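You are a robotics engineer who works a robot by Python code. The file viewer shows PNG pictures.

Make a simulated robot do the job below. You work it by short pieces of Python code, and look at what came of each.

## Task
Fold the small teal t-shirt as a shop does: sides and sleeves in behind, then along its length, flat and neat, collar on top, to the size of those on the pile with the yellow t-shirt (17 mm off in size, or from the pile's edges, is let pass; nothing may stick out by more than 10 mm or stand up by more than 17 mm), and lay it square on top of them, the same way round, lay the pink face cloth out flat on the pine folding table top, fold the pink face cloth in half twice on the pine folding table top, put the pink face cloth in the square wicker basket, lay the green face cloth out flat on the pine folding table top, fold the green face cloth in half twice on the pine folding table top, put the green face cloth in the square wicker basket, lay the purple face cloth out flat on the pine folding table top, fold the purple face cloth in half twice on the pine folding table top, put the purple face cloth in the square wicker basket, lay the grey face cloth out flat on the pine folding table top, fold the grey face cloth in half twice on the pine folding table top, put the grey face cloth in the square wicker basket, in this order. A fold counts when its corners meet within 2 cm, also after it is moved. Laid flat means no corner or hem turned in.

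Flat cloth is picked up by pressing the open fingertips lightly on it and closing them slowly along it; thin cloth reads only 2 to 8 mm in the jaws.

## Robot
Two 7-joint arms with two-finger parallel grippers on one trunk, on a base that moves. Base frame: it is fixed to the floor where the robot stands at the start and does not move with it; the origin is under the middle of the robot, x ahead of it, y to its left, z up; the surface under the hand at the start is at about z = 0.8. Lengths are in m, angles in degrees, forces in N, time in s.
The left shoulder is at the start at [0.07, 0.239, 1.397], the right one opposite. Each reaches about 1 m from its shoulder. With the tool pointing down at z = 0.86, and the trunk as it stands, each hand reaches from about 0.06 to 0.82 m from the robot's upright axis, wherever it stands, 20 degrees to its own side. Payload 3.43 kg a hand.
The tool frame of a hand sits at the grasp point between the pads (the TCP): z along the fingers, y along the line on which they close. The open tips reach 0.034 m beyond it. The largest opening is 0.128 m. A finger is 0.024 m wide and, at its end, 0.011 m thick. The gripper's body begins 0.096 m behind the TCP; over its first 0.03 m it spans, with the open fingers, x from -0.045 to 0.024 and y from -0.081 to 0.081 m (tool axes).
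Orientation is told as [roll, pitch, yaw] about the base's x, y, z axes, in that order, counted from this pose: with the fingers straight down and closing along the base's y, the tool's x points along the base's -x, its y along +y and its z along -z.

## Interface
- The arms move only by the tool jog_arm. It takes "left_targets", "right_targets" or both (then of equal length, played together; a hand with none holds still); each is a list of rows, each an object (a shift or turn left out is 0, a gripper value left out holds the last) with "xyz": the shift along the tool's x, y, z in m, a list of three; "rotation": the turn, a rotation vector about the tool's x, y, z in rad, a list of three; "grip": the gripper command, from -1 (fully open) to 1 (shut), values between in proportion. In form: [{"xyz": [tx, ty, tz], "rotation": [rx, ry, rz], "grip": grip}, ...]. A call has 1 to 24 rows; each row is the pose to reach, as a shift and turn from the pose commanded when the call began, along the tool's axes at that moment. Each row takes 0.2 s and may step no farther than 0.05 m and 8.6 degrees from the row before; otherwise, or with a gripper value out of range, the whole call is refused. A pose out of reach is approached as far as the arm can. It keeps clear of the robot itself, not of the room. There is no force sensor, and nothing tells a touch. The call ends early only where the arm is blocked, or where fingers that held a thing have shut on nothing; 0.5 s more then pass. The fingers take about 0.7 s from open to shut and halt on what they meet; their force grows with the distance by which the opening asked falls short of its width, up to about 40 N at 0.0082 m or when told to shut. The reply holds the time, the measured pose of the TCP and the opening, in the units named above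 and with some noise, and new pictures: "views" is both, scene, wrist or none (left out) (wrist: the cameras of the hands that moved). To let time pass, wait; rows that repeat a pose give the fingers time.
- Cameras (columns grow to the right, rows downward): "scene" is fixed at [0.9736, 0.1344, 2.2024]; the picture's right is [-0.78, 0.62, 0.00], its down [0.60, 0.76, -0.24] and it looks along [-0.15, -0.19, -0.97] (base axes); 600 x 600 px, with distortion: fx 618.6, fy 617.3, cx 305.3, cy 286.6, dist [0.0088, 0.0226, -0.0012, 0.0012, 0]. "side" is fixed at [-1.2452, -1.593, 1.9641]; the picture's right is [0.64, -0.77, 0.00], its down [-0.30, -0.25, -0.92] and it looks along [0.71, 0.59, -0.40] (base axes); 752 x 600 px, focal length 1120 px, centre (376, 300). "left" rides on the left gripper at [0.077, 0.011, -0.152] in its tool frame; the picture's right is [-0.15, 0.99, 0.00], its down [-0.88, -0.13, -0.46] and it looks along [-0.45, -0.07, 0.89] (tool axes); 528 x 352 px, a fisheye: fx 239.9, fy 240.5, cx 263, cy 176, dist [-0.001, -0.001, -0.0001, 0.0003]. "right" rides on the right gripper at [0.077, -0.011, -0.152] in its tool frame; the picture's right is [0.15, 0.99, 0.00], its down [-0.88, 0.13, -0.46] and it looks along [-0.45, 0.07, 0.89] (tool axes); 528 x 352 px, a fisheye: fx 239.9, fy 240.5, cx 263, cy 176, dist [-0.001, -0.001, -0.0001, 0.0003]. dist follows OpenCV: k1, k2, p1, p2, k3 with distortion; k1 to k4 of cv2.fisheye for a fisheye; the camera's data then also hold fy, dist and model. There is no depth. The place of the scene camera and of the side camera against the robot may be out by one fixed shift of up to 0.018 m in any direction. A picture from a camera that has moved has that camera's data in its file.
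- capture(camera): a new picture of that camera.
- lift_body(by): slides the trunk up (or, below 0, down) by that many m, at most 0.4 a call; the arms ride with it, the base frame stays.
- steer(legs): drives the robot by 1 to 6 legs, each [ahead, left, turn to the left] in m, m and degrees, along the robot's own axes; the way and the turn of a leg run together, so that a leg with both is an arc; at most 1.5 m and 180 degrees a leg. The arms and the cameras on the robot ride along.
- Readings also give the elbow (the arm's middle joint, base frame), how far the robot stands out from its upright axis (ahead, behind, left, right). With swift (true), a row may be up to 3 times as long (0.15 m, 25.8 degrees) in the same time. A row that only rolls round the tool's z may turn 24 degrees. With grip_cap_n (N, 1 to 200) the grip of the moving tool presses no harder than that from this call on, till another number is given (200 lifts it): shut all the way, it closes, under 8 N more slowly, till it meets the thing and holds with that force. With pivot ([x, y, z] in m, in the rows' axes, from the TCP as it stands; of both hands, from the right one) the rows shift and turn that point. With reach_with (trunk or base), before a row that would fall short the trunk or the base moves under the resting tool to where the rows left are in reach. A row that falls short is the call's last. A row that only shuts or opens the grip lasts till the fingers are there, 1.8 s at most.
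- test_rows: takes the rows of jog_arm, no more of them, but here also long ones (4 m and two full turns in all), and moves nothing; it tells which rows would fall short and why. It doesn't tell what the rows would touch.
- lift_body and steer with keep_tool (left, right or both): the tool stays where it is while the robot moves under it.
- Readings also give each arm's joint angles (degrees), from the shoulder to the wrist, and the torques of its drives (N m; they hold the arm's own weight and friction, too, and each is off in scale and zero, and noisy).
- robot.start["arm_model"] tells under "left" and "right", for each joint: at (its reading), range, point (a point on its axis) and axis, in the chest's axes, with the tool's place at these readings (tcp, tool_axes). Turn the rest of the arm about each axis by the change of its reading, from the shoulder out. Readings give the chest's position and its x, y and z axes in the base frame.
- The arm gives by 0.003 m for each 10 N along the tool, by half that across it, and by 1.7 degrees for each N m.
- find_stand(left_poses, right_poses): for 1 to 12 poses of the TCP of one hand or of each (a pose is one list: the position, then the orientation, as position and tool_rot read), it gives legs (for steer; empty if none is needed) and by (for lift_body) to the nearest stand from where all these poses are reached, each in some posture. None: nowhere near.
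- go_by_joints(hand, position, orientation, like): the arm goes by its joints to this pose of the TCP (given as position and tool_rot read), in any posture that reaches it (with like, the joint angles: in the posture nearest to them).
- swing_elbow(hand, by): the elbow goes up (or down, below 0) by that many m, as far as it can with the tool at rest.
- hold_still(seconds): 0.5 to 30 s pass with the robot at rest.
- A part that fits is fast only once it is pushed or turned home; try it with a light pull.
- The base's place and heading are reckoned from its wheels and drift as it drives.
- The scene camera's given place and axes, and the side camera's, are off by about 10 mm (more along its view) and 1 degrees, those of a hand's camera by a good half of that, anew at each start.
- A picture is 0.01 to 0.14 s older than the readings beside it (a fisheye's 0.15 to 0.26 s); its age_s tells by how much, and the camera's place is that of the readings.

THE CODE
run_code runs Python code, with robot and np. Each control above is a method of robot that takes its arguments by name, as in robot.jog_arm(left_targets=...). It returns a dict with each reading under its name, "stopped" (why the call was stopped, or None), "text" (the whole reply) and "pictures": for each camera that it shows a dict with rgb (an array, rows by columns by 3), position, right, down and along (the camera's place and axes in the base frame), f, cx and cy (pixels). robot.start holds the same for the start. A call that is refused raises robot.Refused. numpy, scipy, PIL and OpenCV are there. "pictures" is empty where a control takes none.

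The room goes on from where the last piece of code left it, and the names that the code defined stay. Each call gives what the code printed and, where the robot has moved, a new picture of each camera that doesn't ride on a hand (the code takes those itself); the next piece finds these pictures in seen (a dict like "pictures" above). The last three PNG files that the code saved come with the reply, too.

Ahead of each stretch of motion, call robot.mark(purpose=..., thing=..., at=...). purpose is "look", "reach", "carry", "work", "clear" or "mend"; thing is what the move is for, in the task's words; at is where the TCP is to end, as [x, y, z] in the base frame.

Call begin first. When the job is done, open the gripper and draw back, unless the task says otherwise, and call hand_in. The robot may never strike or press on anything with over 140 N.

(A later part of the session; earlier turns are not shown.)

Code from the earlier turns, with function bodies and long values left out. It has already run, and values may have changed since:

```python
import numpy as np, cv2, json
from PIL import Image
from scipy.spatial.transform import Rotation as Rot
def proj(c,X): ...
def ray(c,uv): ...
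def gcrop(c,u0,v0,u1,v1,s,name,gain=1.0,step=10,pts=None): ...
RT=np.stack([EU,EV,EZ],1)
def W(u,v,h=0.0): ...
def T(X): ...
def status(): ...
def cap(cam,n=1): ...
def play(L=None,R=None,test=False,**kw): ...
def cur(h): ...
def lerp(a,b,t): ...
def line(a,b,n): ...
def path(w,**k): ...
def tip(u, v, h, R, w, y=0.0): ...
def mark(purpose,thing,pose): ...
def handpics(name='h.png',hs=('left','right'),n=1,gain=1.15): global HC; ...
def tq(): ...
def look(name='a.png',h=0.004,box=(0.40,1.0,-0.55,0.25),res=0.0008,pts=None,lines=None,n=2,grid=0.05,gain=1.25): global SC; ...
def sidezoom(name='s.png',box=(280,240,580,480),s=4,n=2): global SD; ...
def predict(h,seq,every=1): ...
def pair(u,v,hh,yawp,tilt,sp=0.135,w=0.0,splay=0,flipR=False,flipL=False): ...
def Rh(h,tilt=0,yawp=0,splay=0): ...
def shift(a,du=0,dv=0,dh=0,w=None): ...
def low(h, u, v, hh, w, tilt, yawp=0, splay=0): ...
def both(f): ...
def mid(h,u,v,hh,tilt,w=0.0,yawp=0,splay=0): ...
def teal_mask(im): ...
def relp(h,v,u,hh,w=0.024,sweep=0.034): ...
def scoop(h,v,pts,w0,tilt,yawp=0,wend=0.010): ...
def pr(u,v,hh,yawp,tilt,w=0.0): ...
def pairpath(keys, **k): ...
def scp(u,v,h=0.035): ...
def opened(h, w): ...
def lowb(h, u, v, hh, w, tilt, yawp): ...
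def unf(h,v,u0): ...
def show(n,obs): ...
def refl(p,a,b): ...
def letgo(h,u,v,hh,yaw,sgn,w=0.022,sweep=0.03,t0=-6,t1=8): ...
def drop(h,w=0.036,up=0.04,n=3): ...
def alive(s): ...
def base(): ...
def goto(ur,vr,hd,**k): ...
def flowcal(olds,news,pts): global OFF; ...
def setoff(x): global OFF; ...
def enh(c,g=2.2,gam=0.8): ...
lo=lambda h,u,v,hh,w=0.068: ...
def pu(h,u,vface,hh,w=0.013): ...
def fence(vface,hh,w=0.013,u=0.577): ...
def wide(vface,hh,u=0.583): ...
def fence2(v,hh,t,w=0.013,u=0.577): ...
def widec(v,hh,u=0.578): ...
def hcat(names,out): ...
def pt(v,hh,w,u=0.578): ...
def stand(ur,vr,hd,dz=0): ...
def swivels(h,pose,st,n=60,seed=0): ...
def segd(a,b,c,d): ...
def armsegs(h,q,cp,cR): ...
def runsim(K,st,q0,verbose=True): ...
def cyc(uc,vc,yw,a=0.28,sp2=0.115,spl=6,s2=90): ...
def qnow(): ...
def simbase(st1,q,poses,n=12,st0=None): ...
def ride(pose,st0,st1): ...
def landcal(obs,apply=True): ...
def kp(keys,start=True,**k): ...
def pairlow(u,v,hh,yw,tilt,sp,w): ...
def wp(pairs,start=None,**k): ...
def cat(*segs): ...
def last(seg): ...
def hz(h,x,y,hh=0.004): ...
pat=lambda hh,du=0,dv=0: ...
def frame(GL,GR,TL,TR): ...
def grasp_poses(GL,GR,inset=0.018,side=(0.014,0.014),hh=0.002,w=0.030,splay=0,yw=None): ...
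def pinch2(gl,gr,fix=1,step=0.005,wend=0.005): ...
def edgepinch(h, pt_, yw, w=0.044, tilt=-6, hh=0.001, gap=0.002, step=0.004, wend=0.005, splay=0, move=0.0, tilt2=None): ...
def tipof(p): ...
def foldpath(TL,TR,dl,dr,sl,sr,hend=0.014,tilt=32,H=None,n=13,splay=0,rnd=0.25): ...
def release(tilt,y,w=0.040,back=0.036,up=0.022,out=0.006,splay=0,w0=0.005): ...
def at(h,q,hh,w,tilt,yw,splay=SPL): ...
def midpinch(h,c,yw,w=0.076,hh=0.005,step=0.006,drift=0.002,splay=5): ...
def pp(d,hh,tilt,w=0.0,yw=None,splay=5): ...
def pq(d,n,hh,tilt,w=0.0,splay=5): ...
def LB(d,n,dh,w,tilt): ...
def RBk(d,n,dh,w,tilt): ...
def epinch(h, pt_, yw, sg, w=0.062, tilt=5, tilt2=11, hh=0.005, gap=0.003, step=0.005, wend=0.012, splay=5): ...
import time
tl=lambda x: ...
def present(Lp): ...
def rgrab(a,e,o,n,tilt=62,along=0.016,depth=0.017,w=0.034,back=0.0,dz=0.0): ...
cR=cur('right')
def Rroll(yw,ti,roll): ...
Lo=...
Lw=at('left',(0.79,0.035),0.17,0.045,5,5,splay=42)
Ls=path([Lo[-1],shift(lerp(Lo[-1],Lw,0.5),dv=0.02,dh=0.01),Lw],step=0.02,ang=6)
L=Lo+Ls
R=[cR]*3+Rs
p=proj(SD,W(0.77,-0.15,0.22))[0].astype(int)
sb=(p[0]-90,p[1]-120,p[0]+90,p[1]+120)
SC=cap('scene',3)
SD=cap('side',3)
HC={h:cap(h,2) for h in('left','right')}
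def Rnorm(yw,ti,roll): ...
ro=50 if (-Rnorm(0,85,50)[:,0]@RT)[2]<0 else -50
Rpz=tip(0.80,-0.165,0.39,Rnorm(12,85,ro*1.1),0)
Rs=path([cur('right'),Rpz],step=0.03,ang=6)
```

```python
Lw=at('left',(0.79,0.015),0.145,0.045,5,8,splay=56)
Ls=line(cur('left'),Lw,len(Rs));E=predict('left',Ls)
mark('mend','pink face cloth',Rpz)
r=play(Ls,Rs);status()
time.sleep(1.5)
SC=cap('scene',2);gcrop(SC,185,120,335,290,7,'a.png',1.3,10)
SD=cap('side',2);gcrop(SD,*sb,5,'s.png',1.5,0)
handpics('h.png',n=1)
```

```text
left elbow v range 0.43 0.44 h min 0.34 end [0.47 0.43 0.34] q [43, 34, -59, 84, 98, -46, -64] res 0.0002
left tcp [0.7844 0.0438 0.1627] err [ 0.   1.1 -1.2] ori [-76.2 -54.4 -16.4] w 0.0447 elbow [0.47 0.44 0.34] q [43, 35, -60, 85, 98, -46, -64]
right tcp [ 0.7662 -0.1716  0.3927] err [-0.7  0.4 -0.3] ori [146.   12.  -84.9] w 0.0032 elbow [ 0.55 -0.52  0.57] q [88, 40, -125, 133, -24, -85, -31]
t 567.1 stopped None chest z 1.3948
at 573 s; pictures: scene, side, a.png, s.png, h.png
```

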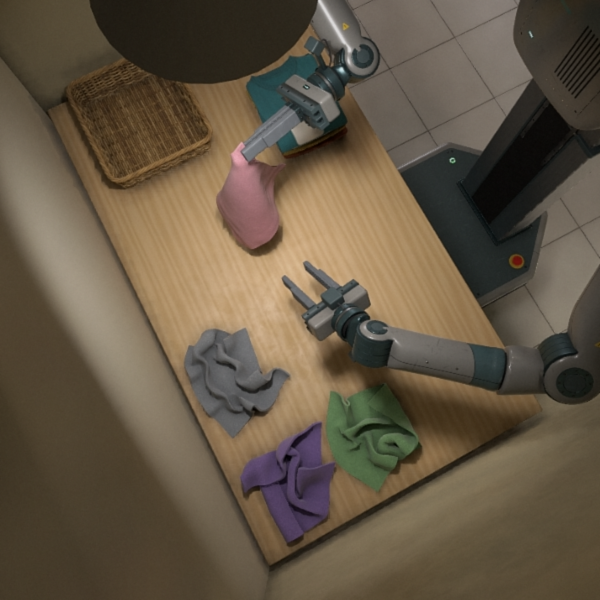

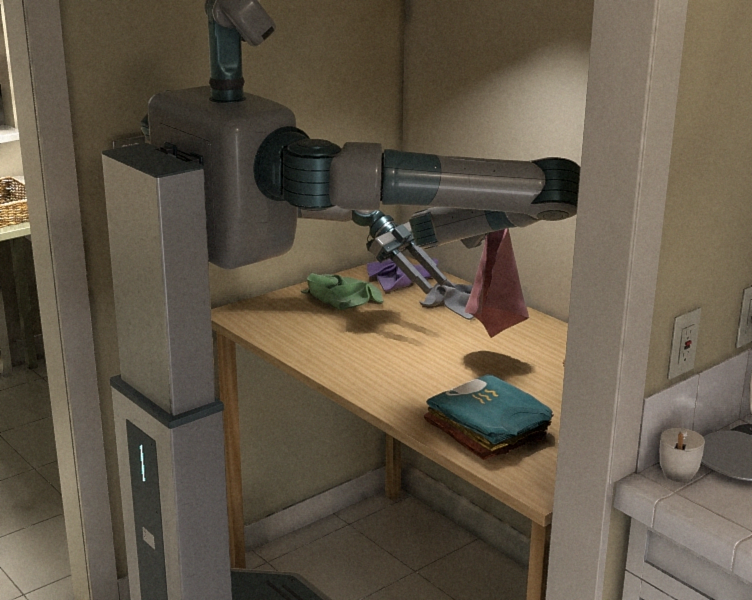

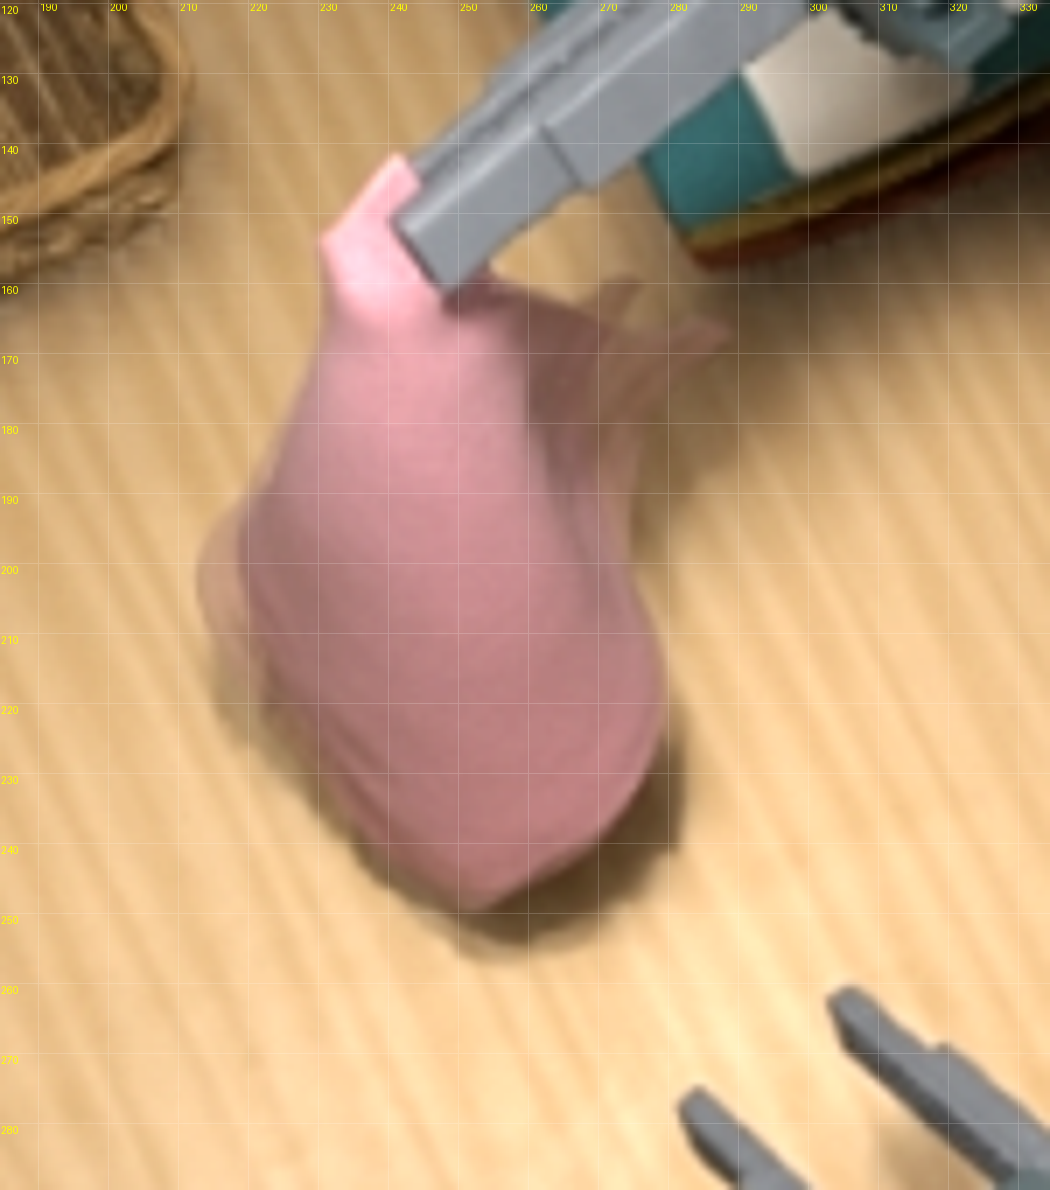

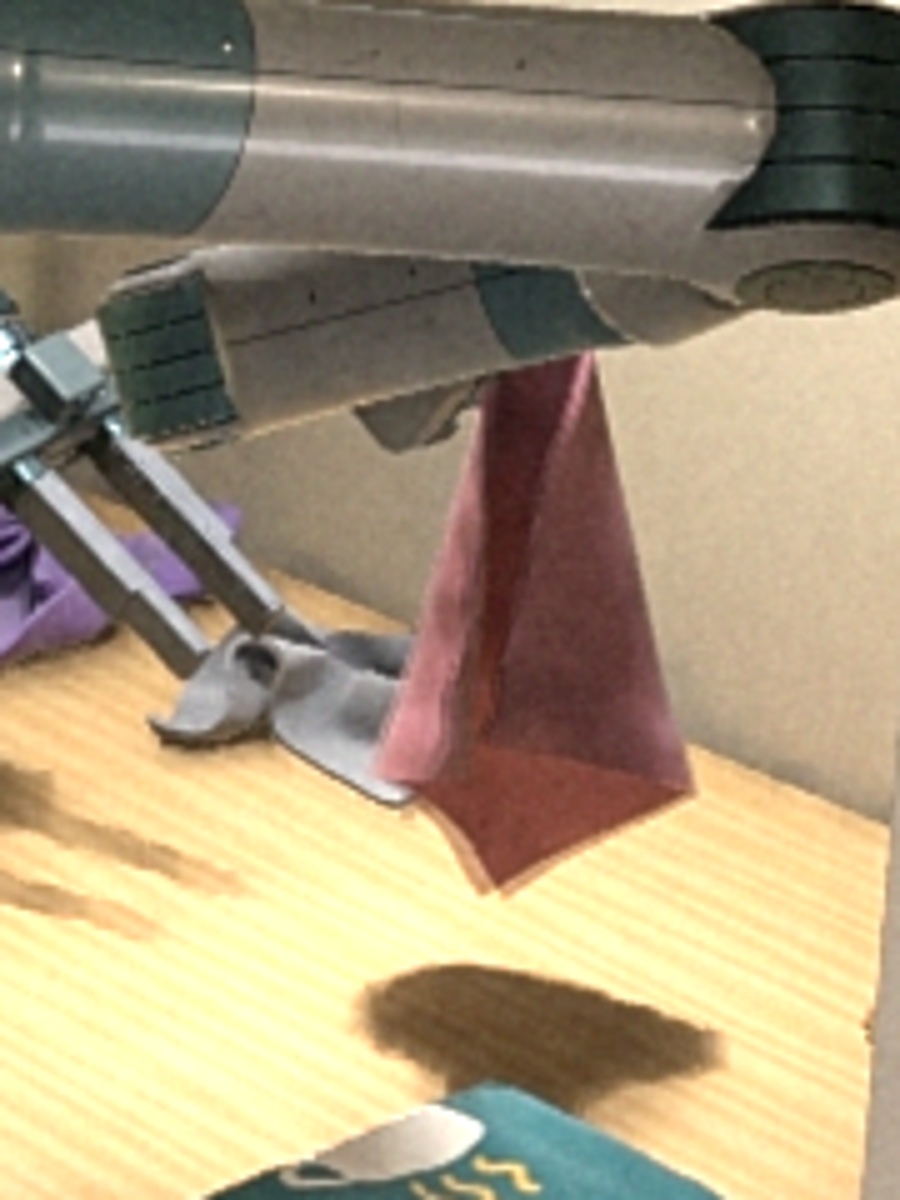

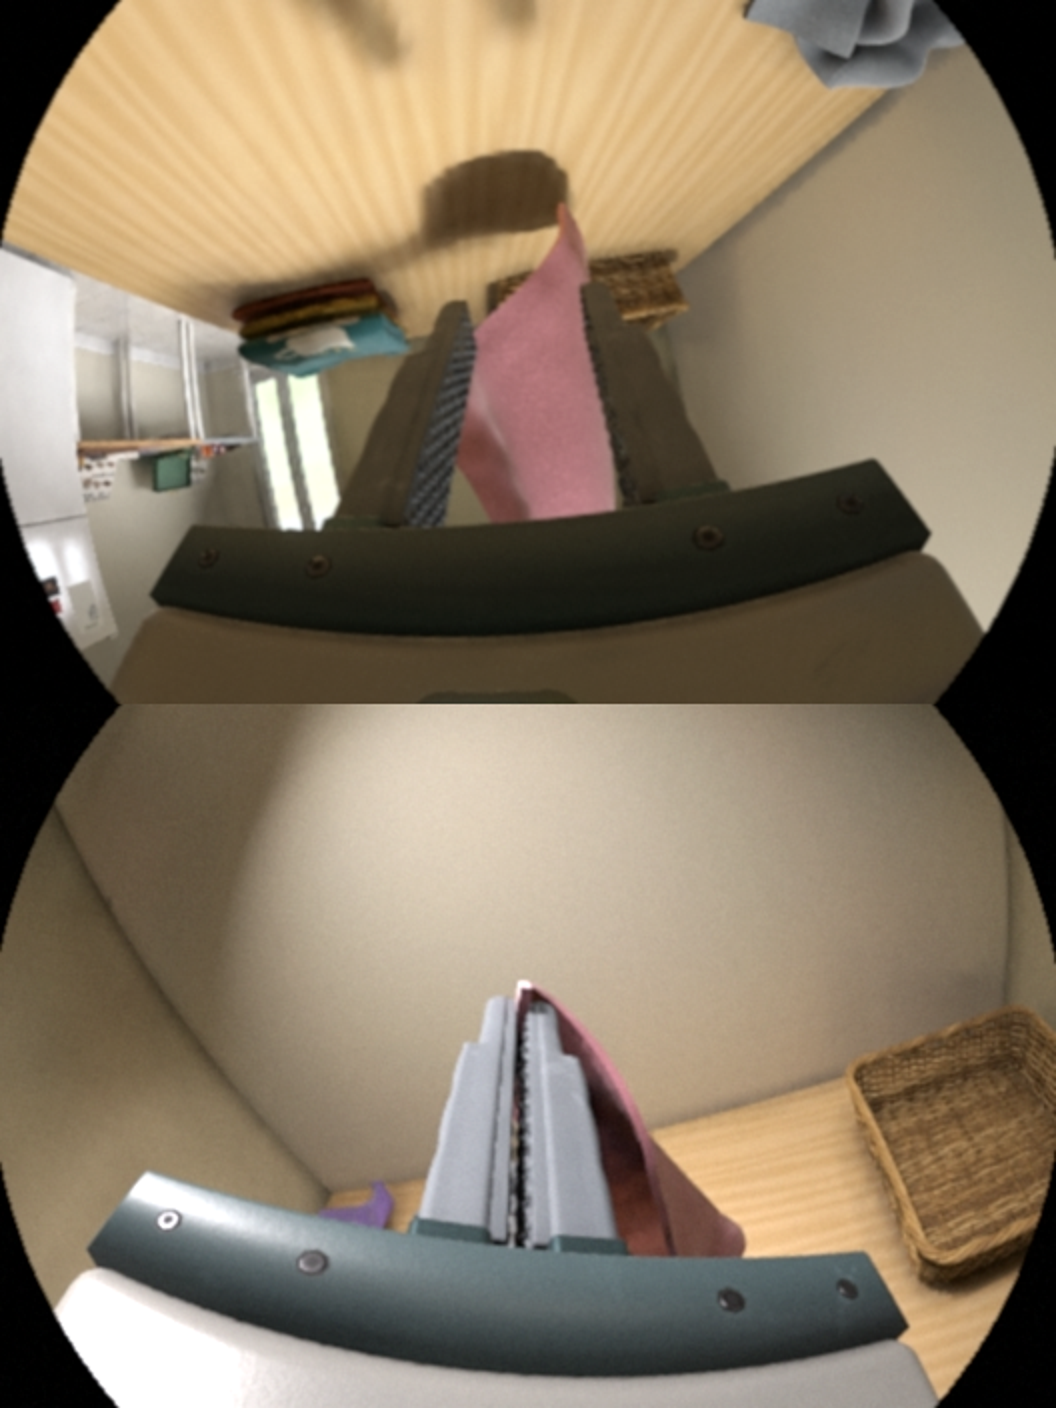

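```python
time.sleep(2)
SC=cap('scene',1);gcrop(SC,195,125,315,265,8,'a.png',1.6,10)
SD=cap('side',1);gcrop(SD,445,215,545,350,8,'s.png',1.6,10)
HC={h:cap(h,1) for h in('left','right')}
gcrop(HC['left'],190,90,330,270,6,'b.png',1.2,10)
```

```text
at 573 s; pictures: a.png, s.png, b.png
```

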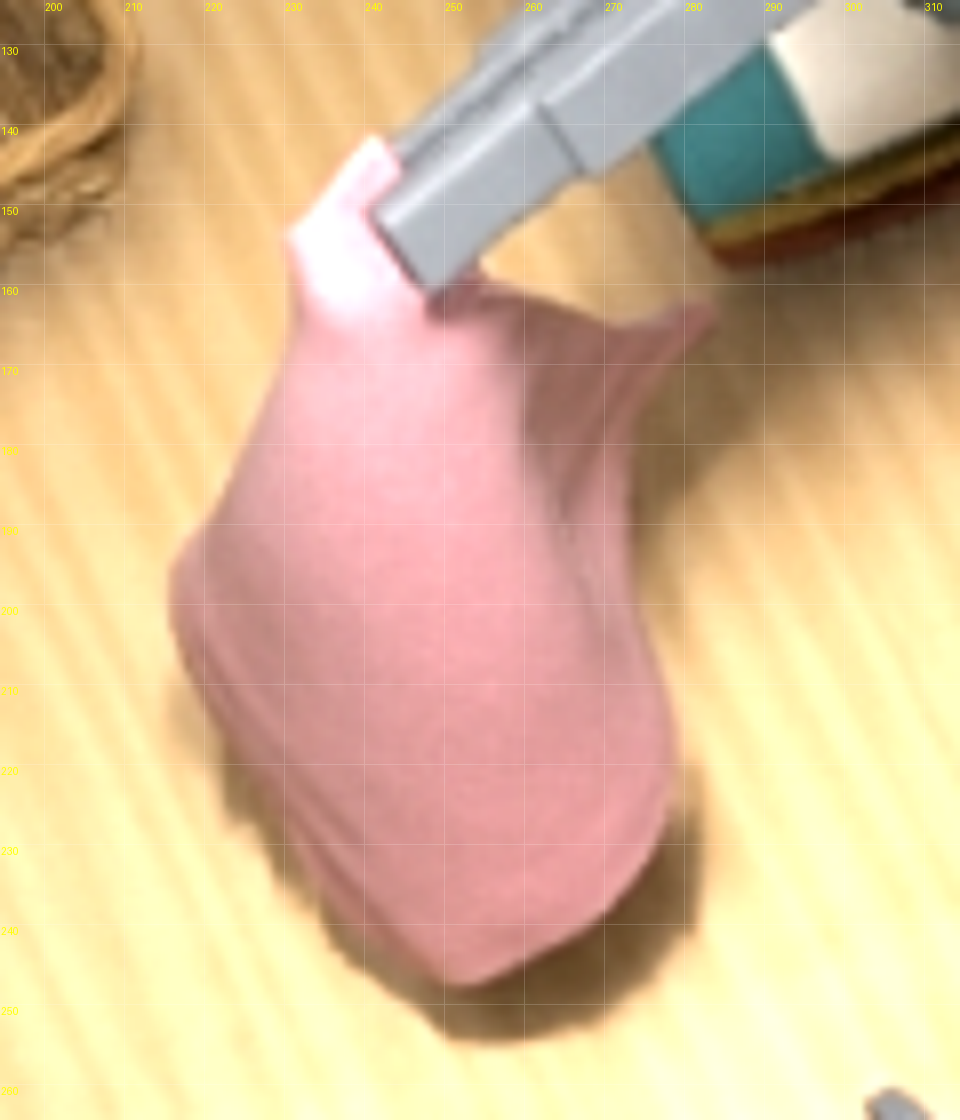

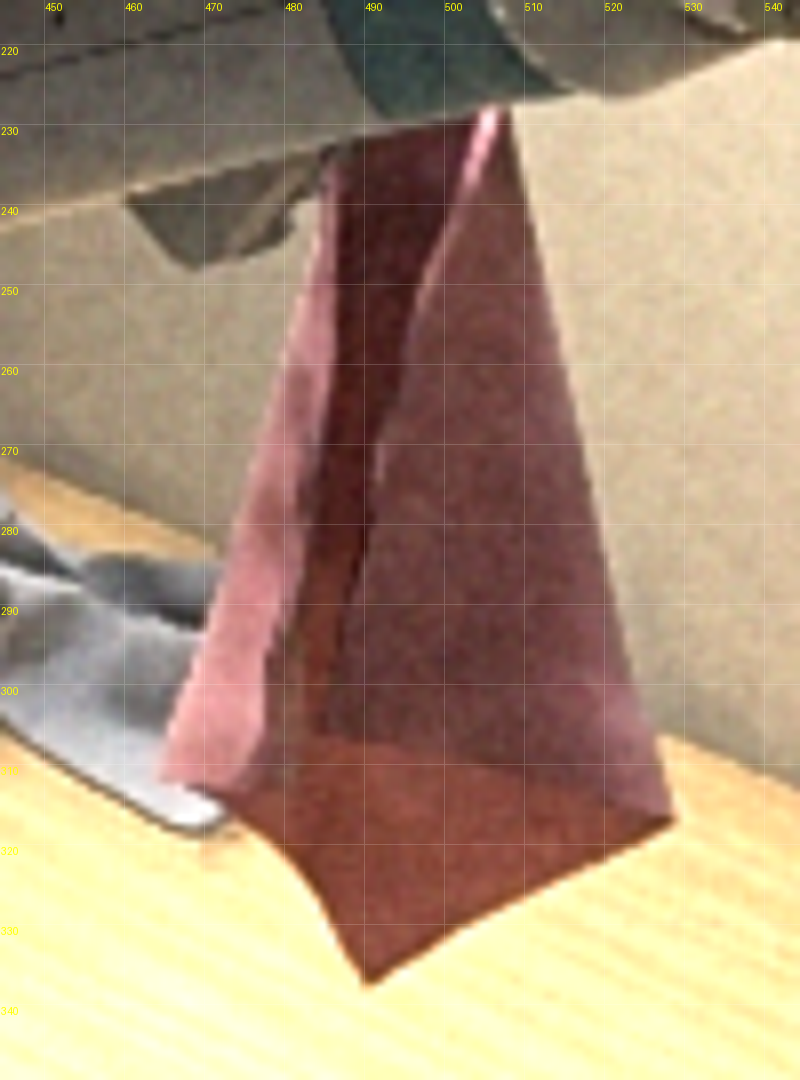

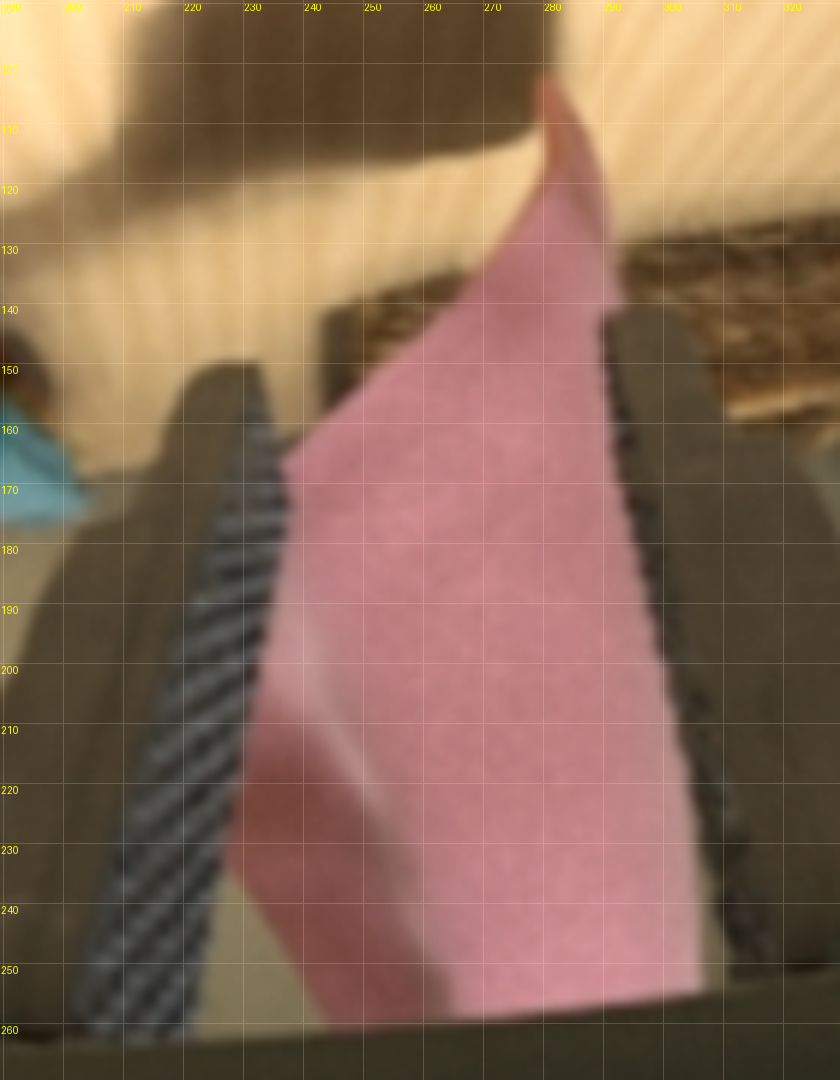

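```python
c1=show('c1',[(SC,(283,163)),(SD,(481.5,313))])
c4=show('c4',[(SC,(251.5,247)),(SD,(490.5,337.5)),(HC['left'],(280,102))])
print(proj(HC['left'],W(*c1)))
def curvematch(ca,pa,cb,pb,t0,t1):
    pb=np.array(pb,float);pbd=np.array([np.interp(np.linspace(0,len(pb)-1,300),np.arange(len(pb)),pb[:,i]) for i in(0,1)]).T;out=[]
    for px in pa:
        d=ray(ca,px)[0];ts=np.linspace(t0,t1,1200);X=ca['position']+ts[:,None]*d;uv=proj(cb,X)
        D=np.linalg.norm(uv[:,None]-pbd[None],axis=2).min(1);i=D.argmin();out.append(T(X[i]));print(px,T(X[i]).round(4),D[i].round(2),uv[i].round())
    return np.array(out)
print('bottom edge');B=curvematch(SC,[(277,170),(274,178),(273.5,190),(277,207),(279,220),(272,236)],HC['left'],[(222,195),(236,165),(250,153),(265,140),(278,124),(280,102)],1.2,1.5)
print('side edge');Eg=curvematch(SC,[(278,164),(272,165),(265,162.5),(258,160.5)],SD,[(481.5,313),(481.5,295),(483,280),(485,260),(486,240)],1.05,1.4)
```

```text
c1 [ 0.7058 -0.2089  0.1705] [0.0076 0.0076]
c4 [ 0.8421 -0.1126  0.0379] [0.0079 0.0062 0.0029]
[[212.51278002 209.87386756]]
bottom edge
(277, 170) [ 0.7158 -0.2032  0.1502] 7.01 [215. 197.]
(274, 178) [ 0.73   -0.1901  0.1491] 0.11 [222. 194.]
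(273.5, 190) [ 0.7421 -0.1703  0.1375] 0.17 [227. 185.]
(277, 207) [ 0.7525 -0.1342  0.1307] 0.07 [231. 176.]
(279, 220) [ 0.7616 -0.1077  0.1241] 0.17 [235. 168.]
(272, 236) [ 0.7905 -0.0865  0.1103] 0.09 [254. 150.]
side edge
(278, 164) [ 0.7107 -0.207   0.1688] 2.49 [479. 313.]
(272, 165) [ 0.7302 -0.1939  0.2099] 0.04 [482. 292.]
(265, 162.5) [ 0.7505 -0.1793  0.2718] 0.02 [485. 262.]
(258, 160.5) [ 0.7679 -0.169   0.3189] 1.96 [488. 240.]
at 573 s; pictures: none, as the robot has not moved
```

```python
H0=np.array([0.80,-0.165,0.39]);c1=np.array([0.708,-0.208,0.168])
def turned(Hn,dy):
    Rz=Rot.from_euler('z',dy,degrees=True).as_matrix();return tip(*Hn,Rnorm(12+dy,85,-55),0),np.array(Hn)+Rz@(c1-H0),220+dy
def lgrab(c,yw,spl=65,along=0.014,depth=0.018,back=0.0,w=0.045):
    R=Rh('left',0,yw,spl);q=T(W(*c)+R[:,2]*(depth-back)-R[:,0]*along);return tip(*q,R,w)
for Hn,dy,yw in[((0.86,-0.15,0.39),-25,65),((0.88,-0.17,0.39),-30,60),((0.86,-0.13,0.39),-20,70)]:
    Rq,cc,dr=turned(Hn,dy);print(cc.round(3),dr)
    runsim([('now',(cur('left'),cur('right'))),('pre',(lgrab(cc,yw,back=0.07),Rq)),('grab',(lgrab(cc,yw),Rq)),('hang',pair(0.875,-0.06,0.31,0,-5,0.26,0,24))],base(),qnow())
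```

```text
[ 0.758 -0.15   0.168] 195
now    | l el [0.47 0.43 0.34] q [43, 34, -60, 83, 99, -46, -65]  | r el [ 0.55 -0.52  0.57] q [88, 40, -125, 132, -24, -84, -30]  gap 0.315
pre    | l el [0.28 0.19 0.18] q [7, 0, -44, 114, -17, -59, 22]  | r el [ 0.61 -0.4   0.54] q [83, 23, -113, 116, -6, -107, -33]  gap 0.044
grab   | l el [0.32 0.17 0.19] q [13, -3, -42, 101, -16, -51, 24]  | r el [ 0.61 -0.4   0.54] q [83, 23, -113, 116, -6, -107, -33]  gap 0.041
hang   | l el [0.6  0.32 0.48] q [70, 18, -50, 61, 79, -98, -53]  | r el [ 0.59 -0.44  0.52] q [77, 28, -69, 61, 96, -89, -58]  gap 0.303
[ 0.779 -0.161  0.168] 190
now    | l el [0.47 0.43 0.34] q [43, 34, -60, 83, 99, -46, -65]  | r el [ 0.55 -0.52  0.57] q [88, 40, -125, 132, -24, -84, -30]  gap 0.315
pre    | l el [0.32 0.21 0.19] q [12, 3, -44, 111, -9, -56, 20]  | r el [ 0.61 -0.4   0.54] q [83, 23, -112, 111, -4, -107, -32]  gap 0.044
grab   | l el [0.36 0.18 0.2 ] q [17, -1, -43, 97, -8, -48, 21]  | r el [ 0.61 -0.4   0.54] q [83, 23, -112, 111, -4, -107, -32]  gap 0.041
hang   | l el [0.6  0.33 0.48] q [71, 19, -54, 61, 82, -96, -53]  | r el [ 0.59 -0.44  0.52] q [76, 28, -67, 61, 94, -90, -58]  gap 0.303
[ 0.759 -0.139  0.168] 200
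now    | l el [0.47 0.43 0.34] q [43, 34, -60, 83, 99, -46, -65]  | r el [ 0.55 -0.52  0.57] q [88, 40, -125, 132, -24, -84, -30]  gap 0.315
pre    | l el [0.27 0.17 0.18] q [5, -3, -43, 114, -23, -60, 24]  | r el [ 0.61 -0.41  0.54] q [83, 23, -114, 117, -8, -103, -33]  gap 0.044
grab   | l el [0.31 0.15 0.19] q [11, -5, -41, 101, -22, -53, 26]  | r el [ 0.61 -0.41  0.54] q [83, 23, -114, 117, -8, -103, -33]  gap 0.041
hang   | l el [0.6  0.32 0.47] q [69, 17, -47, 61, 76, -99, -54]  | r el [ 0.59 -0.44  0.53] q [78, 29, -72, 61, 98, -87, -58]  gap 0.303
at 573 s; pictures: none, as the robot has not moved
```

```python
Rq=tip(0.83,-0.175,0.39,Rnorm(0,85,-125),0)
Rs=path([cur('right'),Rq],step=0.03,ang=6)
Lw=at('left',(0.735,-0.005),0.175,0.045,0,30,splay=56)
Ls=line(cur('left'),Lw,len(Rs));predict('left',Ls);predict('right',Rs)
r=play(Ls,Rs,test=True)
if 'every row is in reach' in r['text']:
    mark('mend','pink face cloth',Rq)
    r=play(Ls,Rs);status()
    time.sleep(2.5)
```

```text
left elbow v range 0.44 0.46 h min 0.32 end [0.42 0.46 0.32] q [34, 39, -58, 110, 52, -39, -4] res 0.0
right elbow v range -0.52 -0.41 h min 0.57 end [ 0.61 -0.41  0.66] q [102, 22, -142, 127, -6, -100, -79] res 0.0002
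test 13 rows: every row is in reach
left tcp [0.7203 0.0208 0.1927] err [-0.6  1.4 -1.3] ori [-44.2 -45.9 -36.8] w 0.0447 elbow [0.42 0.46 0.31] q [34, 39, -58, 111, 51, -40, -4]
right tcp [ 0.7955 -0.1741  0.3929] err [-0.6  0.9 -0.1] ori [-1.45e+02  1.00e-01 -8.49e+01] w 0.0029 elbow [ 0.58 -0.47  0.57] q [89, 33, -123, 128, -14, -97, -98]
t 576.5 stopped None chest z 1.3935
at 577 s; pictures: scene, side
```

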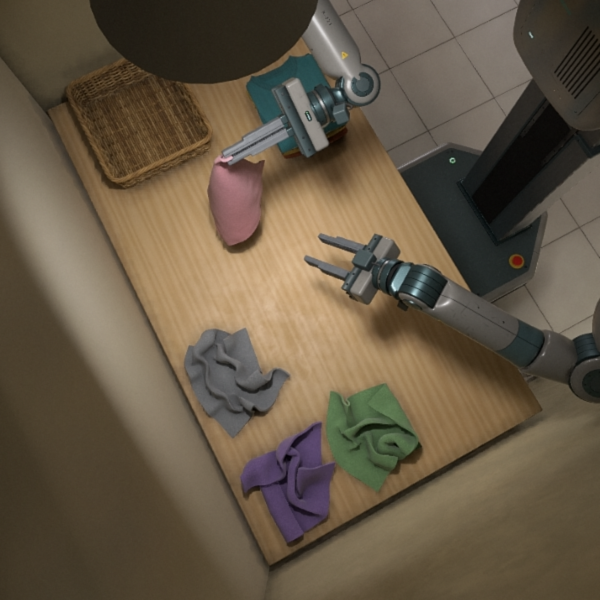

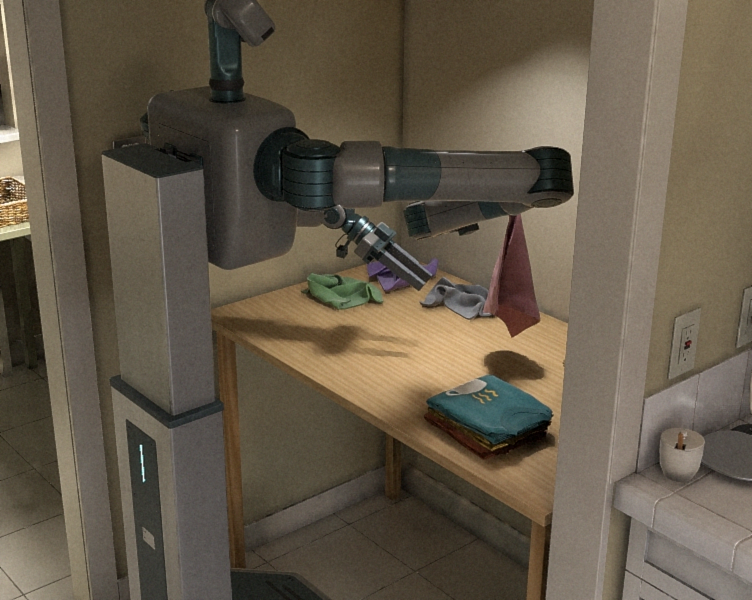

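```python
SC=cap('scene',1);gcrop(SC,185,130,305,265,8,'a.png',1.6,10)
SD=cap('side',1);gcrop(SD,460,205,560,350,7,'s.png',1.6,10)
HC={h:cap(h,1) for h in('left','right')}
im=np.vstack([HC[h]['rgb'] for h in HC]);Image.fromarray(im).resize((1056,1408),Image.BICUBIC).save('h.png')
```

```text
at 580 s; pictures: a.png, s.png, h.png
```

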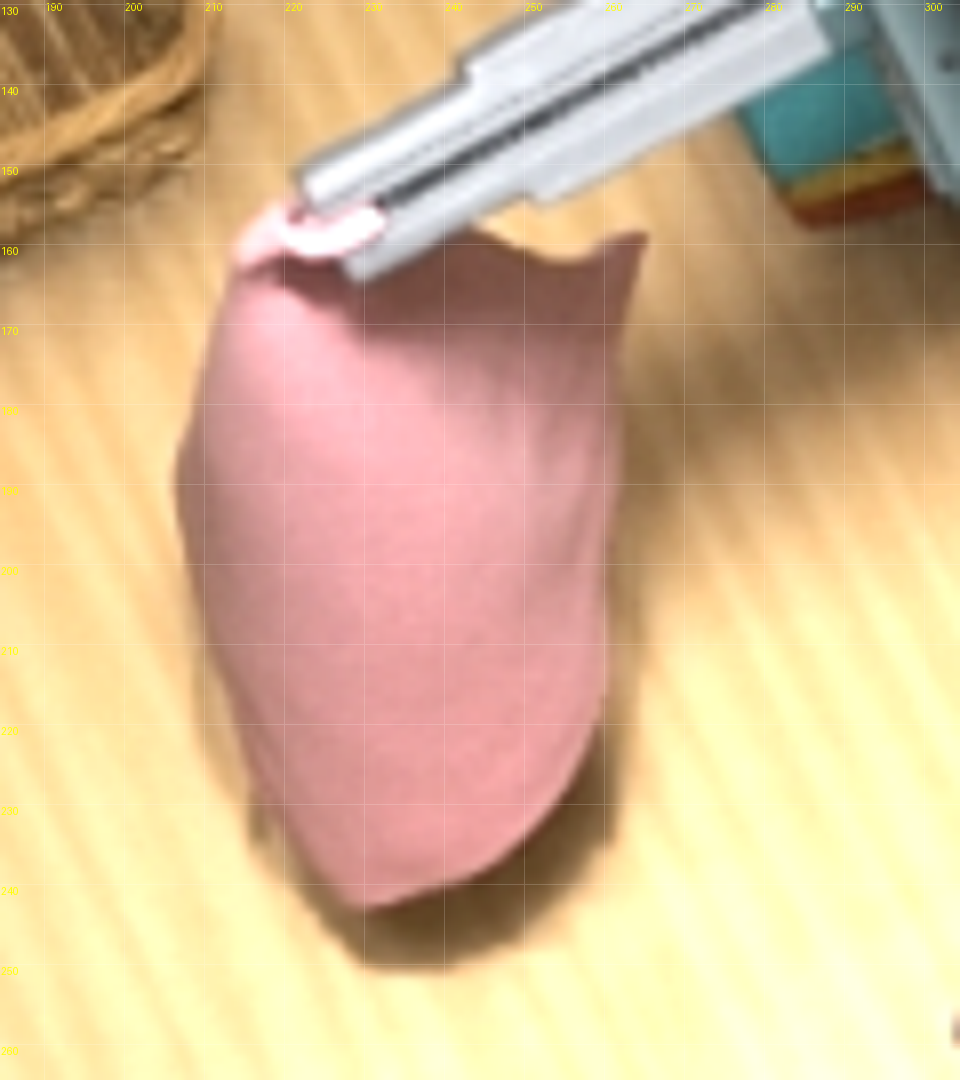

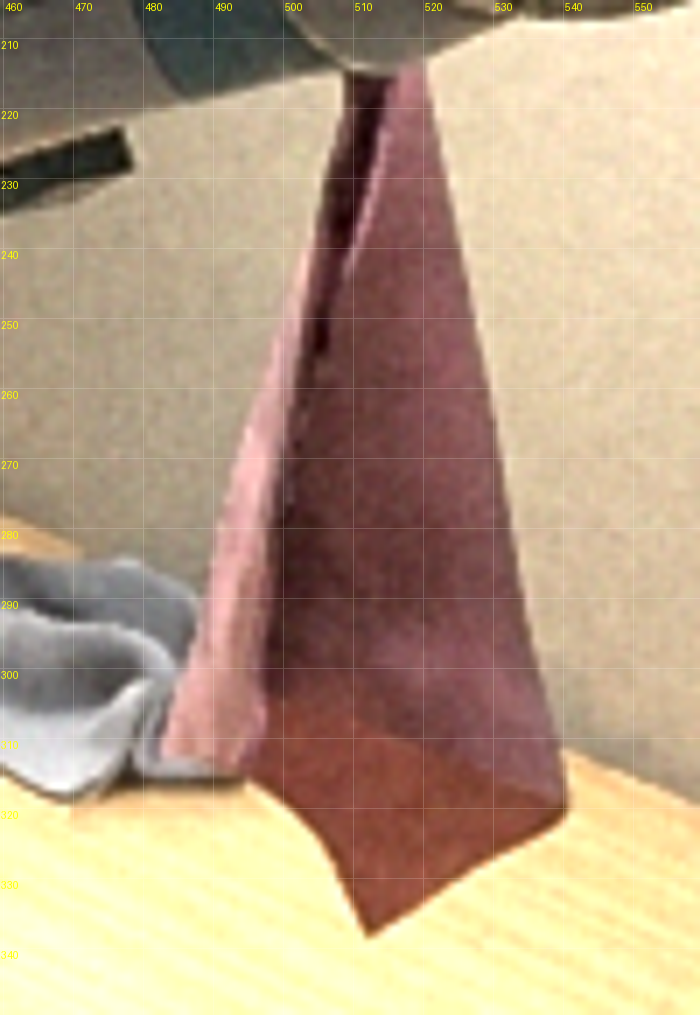

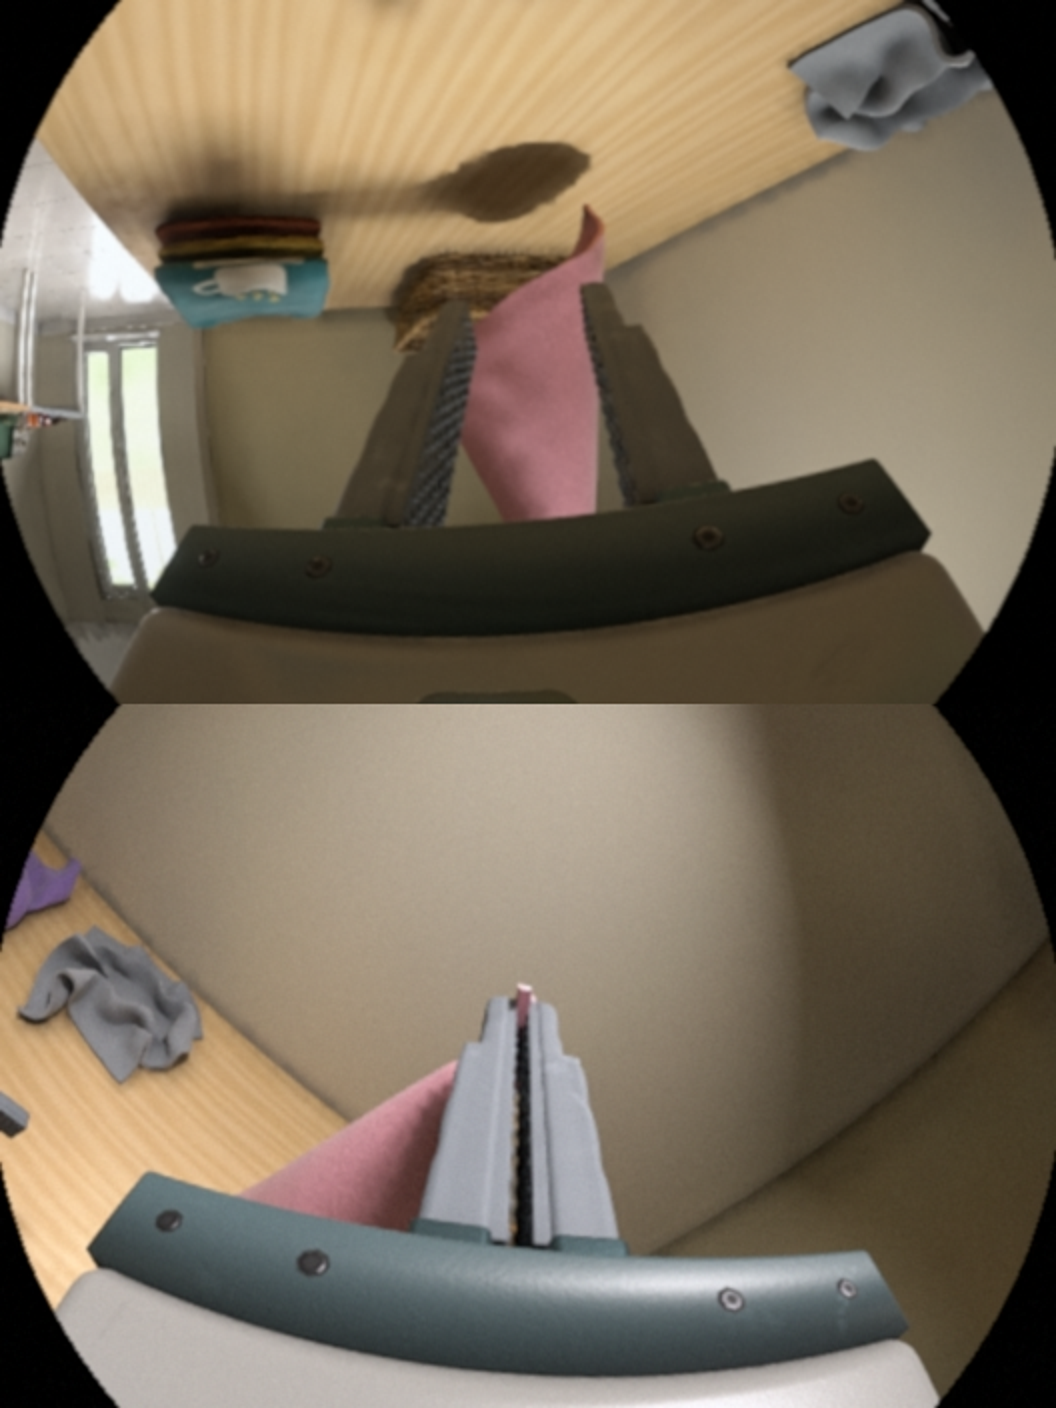

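```python
Rk=[cur('right'),tip(0.80,-0.07,0.40,Rnorm(4,78,-85),0),tip(0.785,-0.005,0.385,Rnorm(6,72,-55),0),tip(0.79,-0.06,0.29,Rnorm(6,70,-52),0),tip(0.805,-0.15,0.18,Rnorm(8,66,-48),0),tip(0.825,-0.245,0.105,Rnorm(14,60,-38),0)]
Lw=at('left',(0.625,0.05),0.10,0.046,0,55,splay=22)
Rs=path(Rk,step=0.028,ang=7)
Ls=path([cur('left'),shift(lerp(cur('left'),Lw,0.5),du=-0.02),Lw],step=0.025,ang=7)
print(len(Rs),len(Ls));predict('left',Ls);predict('right',Rs)
n=len(Rs);Lf=Ls+[Ls[-1]]*(n-len(Ls))
q=runsim([(str(i),(Lf[i],Rs[i])) for i in range(0,n,3)],base(),qnow())
r=play(Ls,Rs,test=True)
```

```text
24 8
left elbow v range 0.41 0.46 h min 0.27 end [0.41 0.41 0.27] q [29, 30, -59, 123, 30, -90, 33] res 0.0
right elbow v range -0.56 -0.38 h min 0.39 end [ 0.45 -0.56  0.41] q [53, 48, -98, 103, -18, -45, -30] res 0.0002
0      | l el [0.41 0.46 0.31] q [33, 38, -57, 112, 49, -43, -1]  | r el [ 0.58 -0.47  0.57] q [88, 32, -122, 127, -13, -97, -96]  gap 0.222
3      | l el [0.4  0.44 0.29] q [29, 36, -56, 121, 35, -65, 19]  | r el [ 0.59 -0.44  0.54] q [83, 28, -111, 128, -8, -99, -84]  gap 0.185
6      | l el [0.4  0.41 0.27] q [29, 31, -58, 123, 31, -86, 31]  | r el [ 0.6  -0.41  0.5 ] q [77, 24, -102, 128, -5, -100, -72]  gap 0.124
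9      | l el [0.41 0.41 0.27] q [29, 30, -59, 122, 30, -89, 33]  | r el [ 0.59 -0.38  0.46] q [70, 20, -94, 125, -4, -101, -60]  gap 0.088
12     | l el [0.41 0.41 0.27] q [29, 30, -59, 122, 30, -89, 33]  | r el [ 0.56 -0.41  0.42] q [63, 25, -95, 123, -9, -93, -51]  gap 0.094
15     | l el [0.41 0.41 0.27] q [29, 30, -59, 122, 30, -89, 33]  | r el [ 0.53 -0.46  0.4 ] q [59, 32, -97, 120, -14, -83, -46]  gap 0.129
18     | l el [0.41 0.41 0.27] q [29, 30, -59, 122, 30, -89, 33]  | r el [ 0.5 -0.5  0.4] q [56, 38, -99, 114, -16, -70, -40]  gap 0.180
21     | l el [0.41 0.41 0.27] q [29, 30, -59, 122, 30, -89, 33]  | r el [ 0.47 -0.54  0.4 ] q [54, 45, -99, 107, -18, -54, -33]  gap 0.253
test 24 rows: every row is in reach
at 580 s; pictures: scene, side
```

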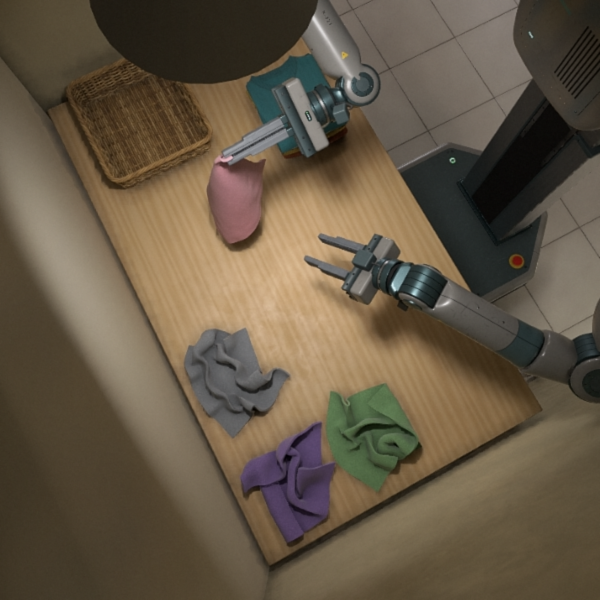

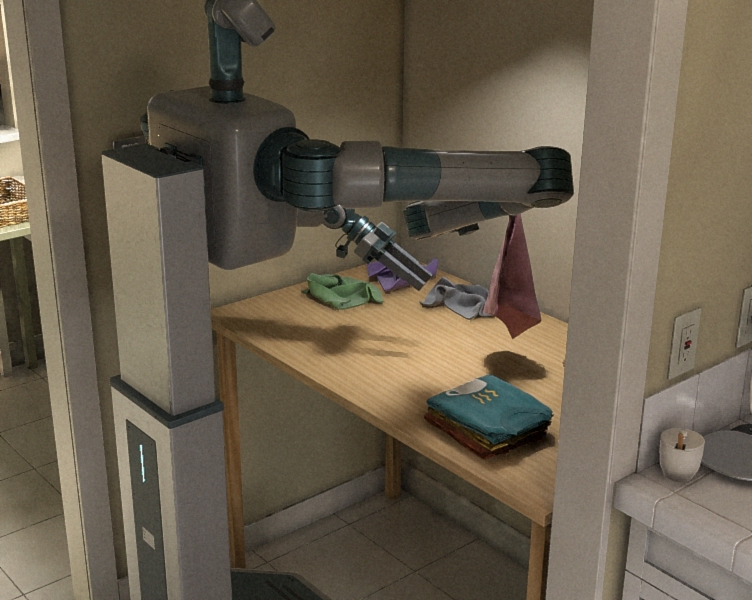

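```python
mark('mend','pink face cloth',Rs[-1])
r=play(Ls,Rs);status()
look('a.png',box=(0.55,1.0,-0.35,0.20),res=0.0005,n=2)
handpics('h.png',n=1)
sidezoom('s.png',box=(340,240,580,440),s=5)
```

```text
left tcp [0.6144 0.0577 0.1305] err [-0.2  0.4 -1. ] ori [-33.1 -12.4 -18.3] w 0.0447 elbow [0.41 0.41 0.27] q [28, 31, -58, 124, 30, -90, 33]
right tcp [ 0.7959 -0.252   0.122 ] err [-0.5  0.1  0. ] ori [135.   12.2 -59.2] w 0.0029 elbow [ 0.45 -0.56  0.41] q [53, 48, -98, 104, -18, -46, -30]
t 584.8 stopped None chest z 1.3952
at 585 s; pictures: scene, side, a.png, h.png, s.png
```

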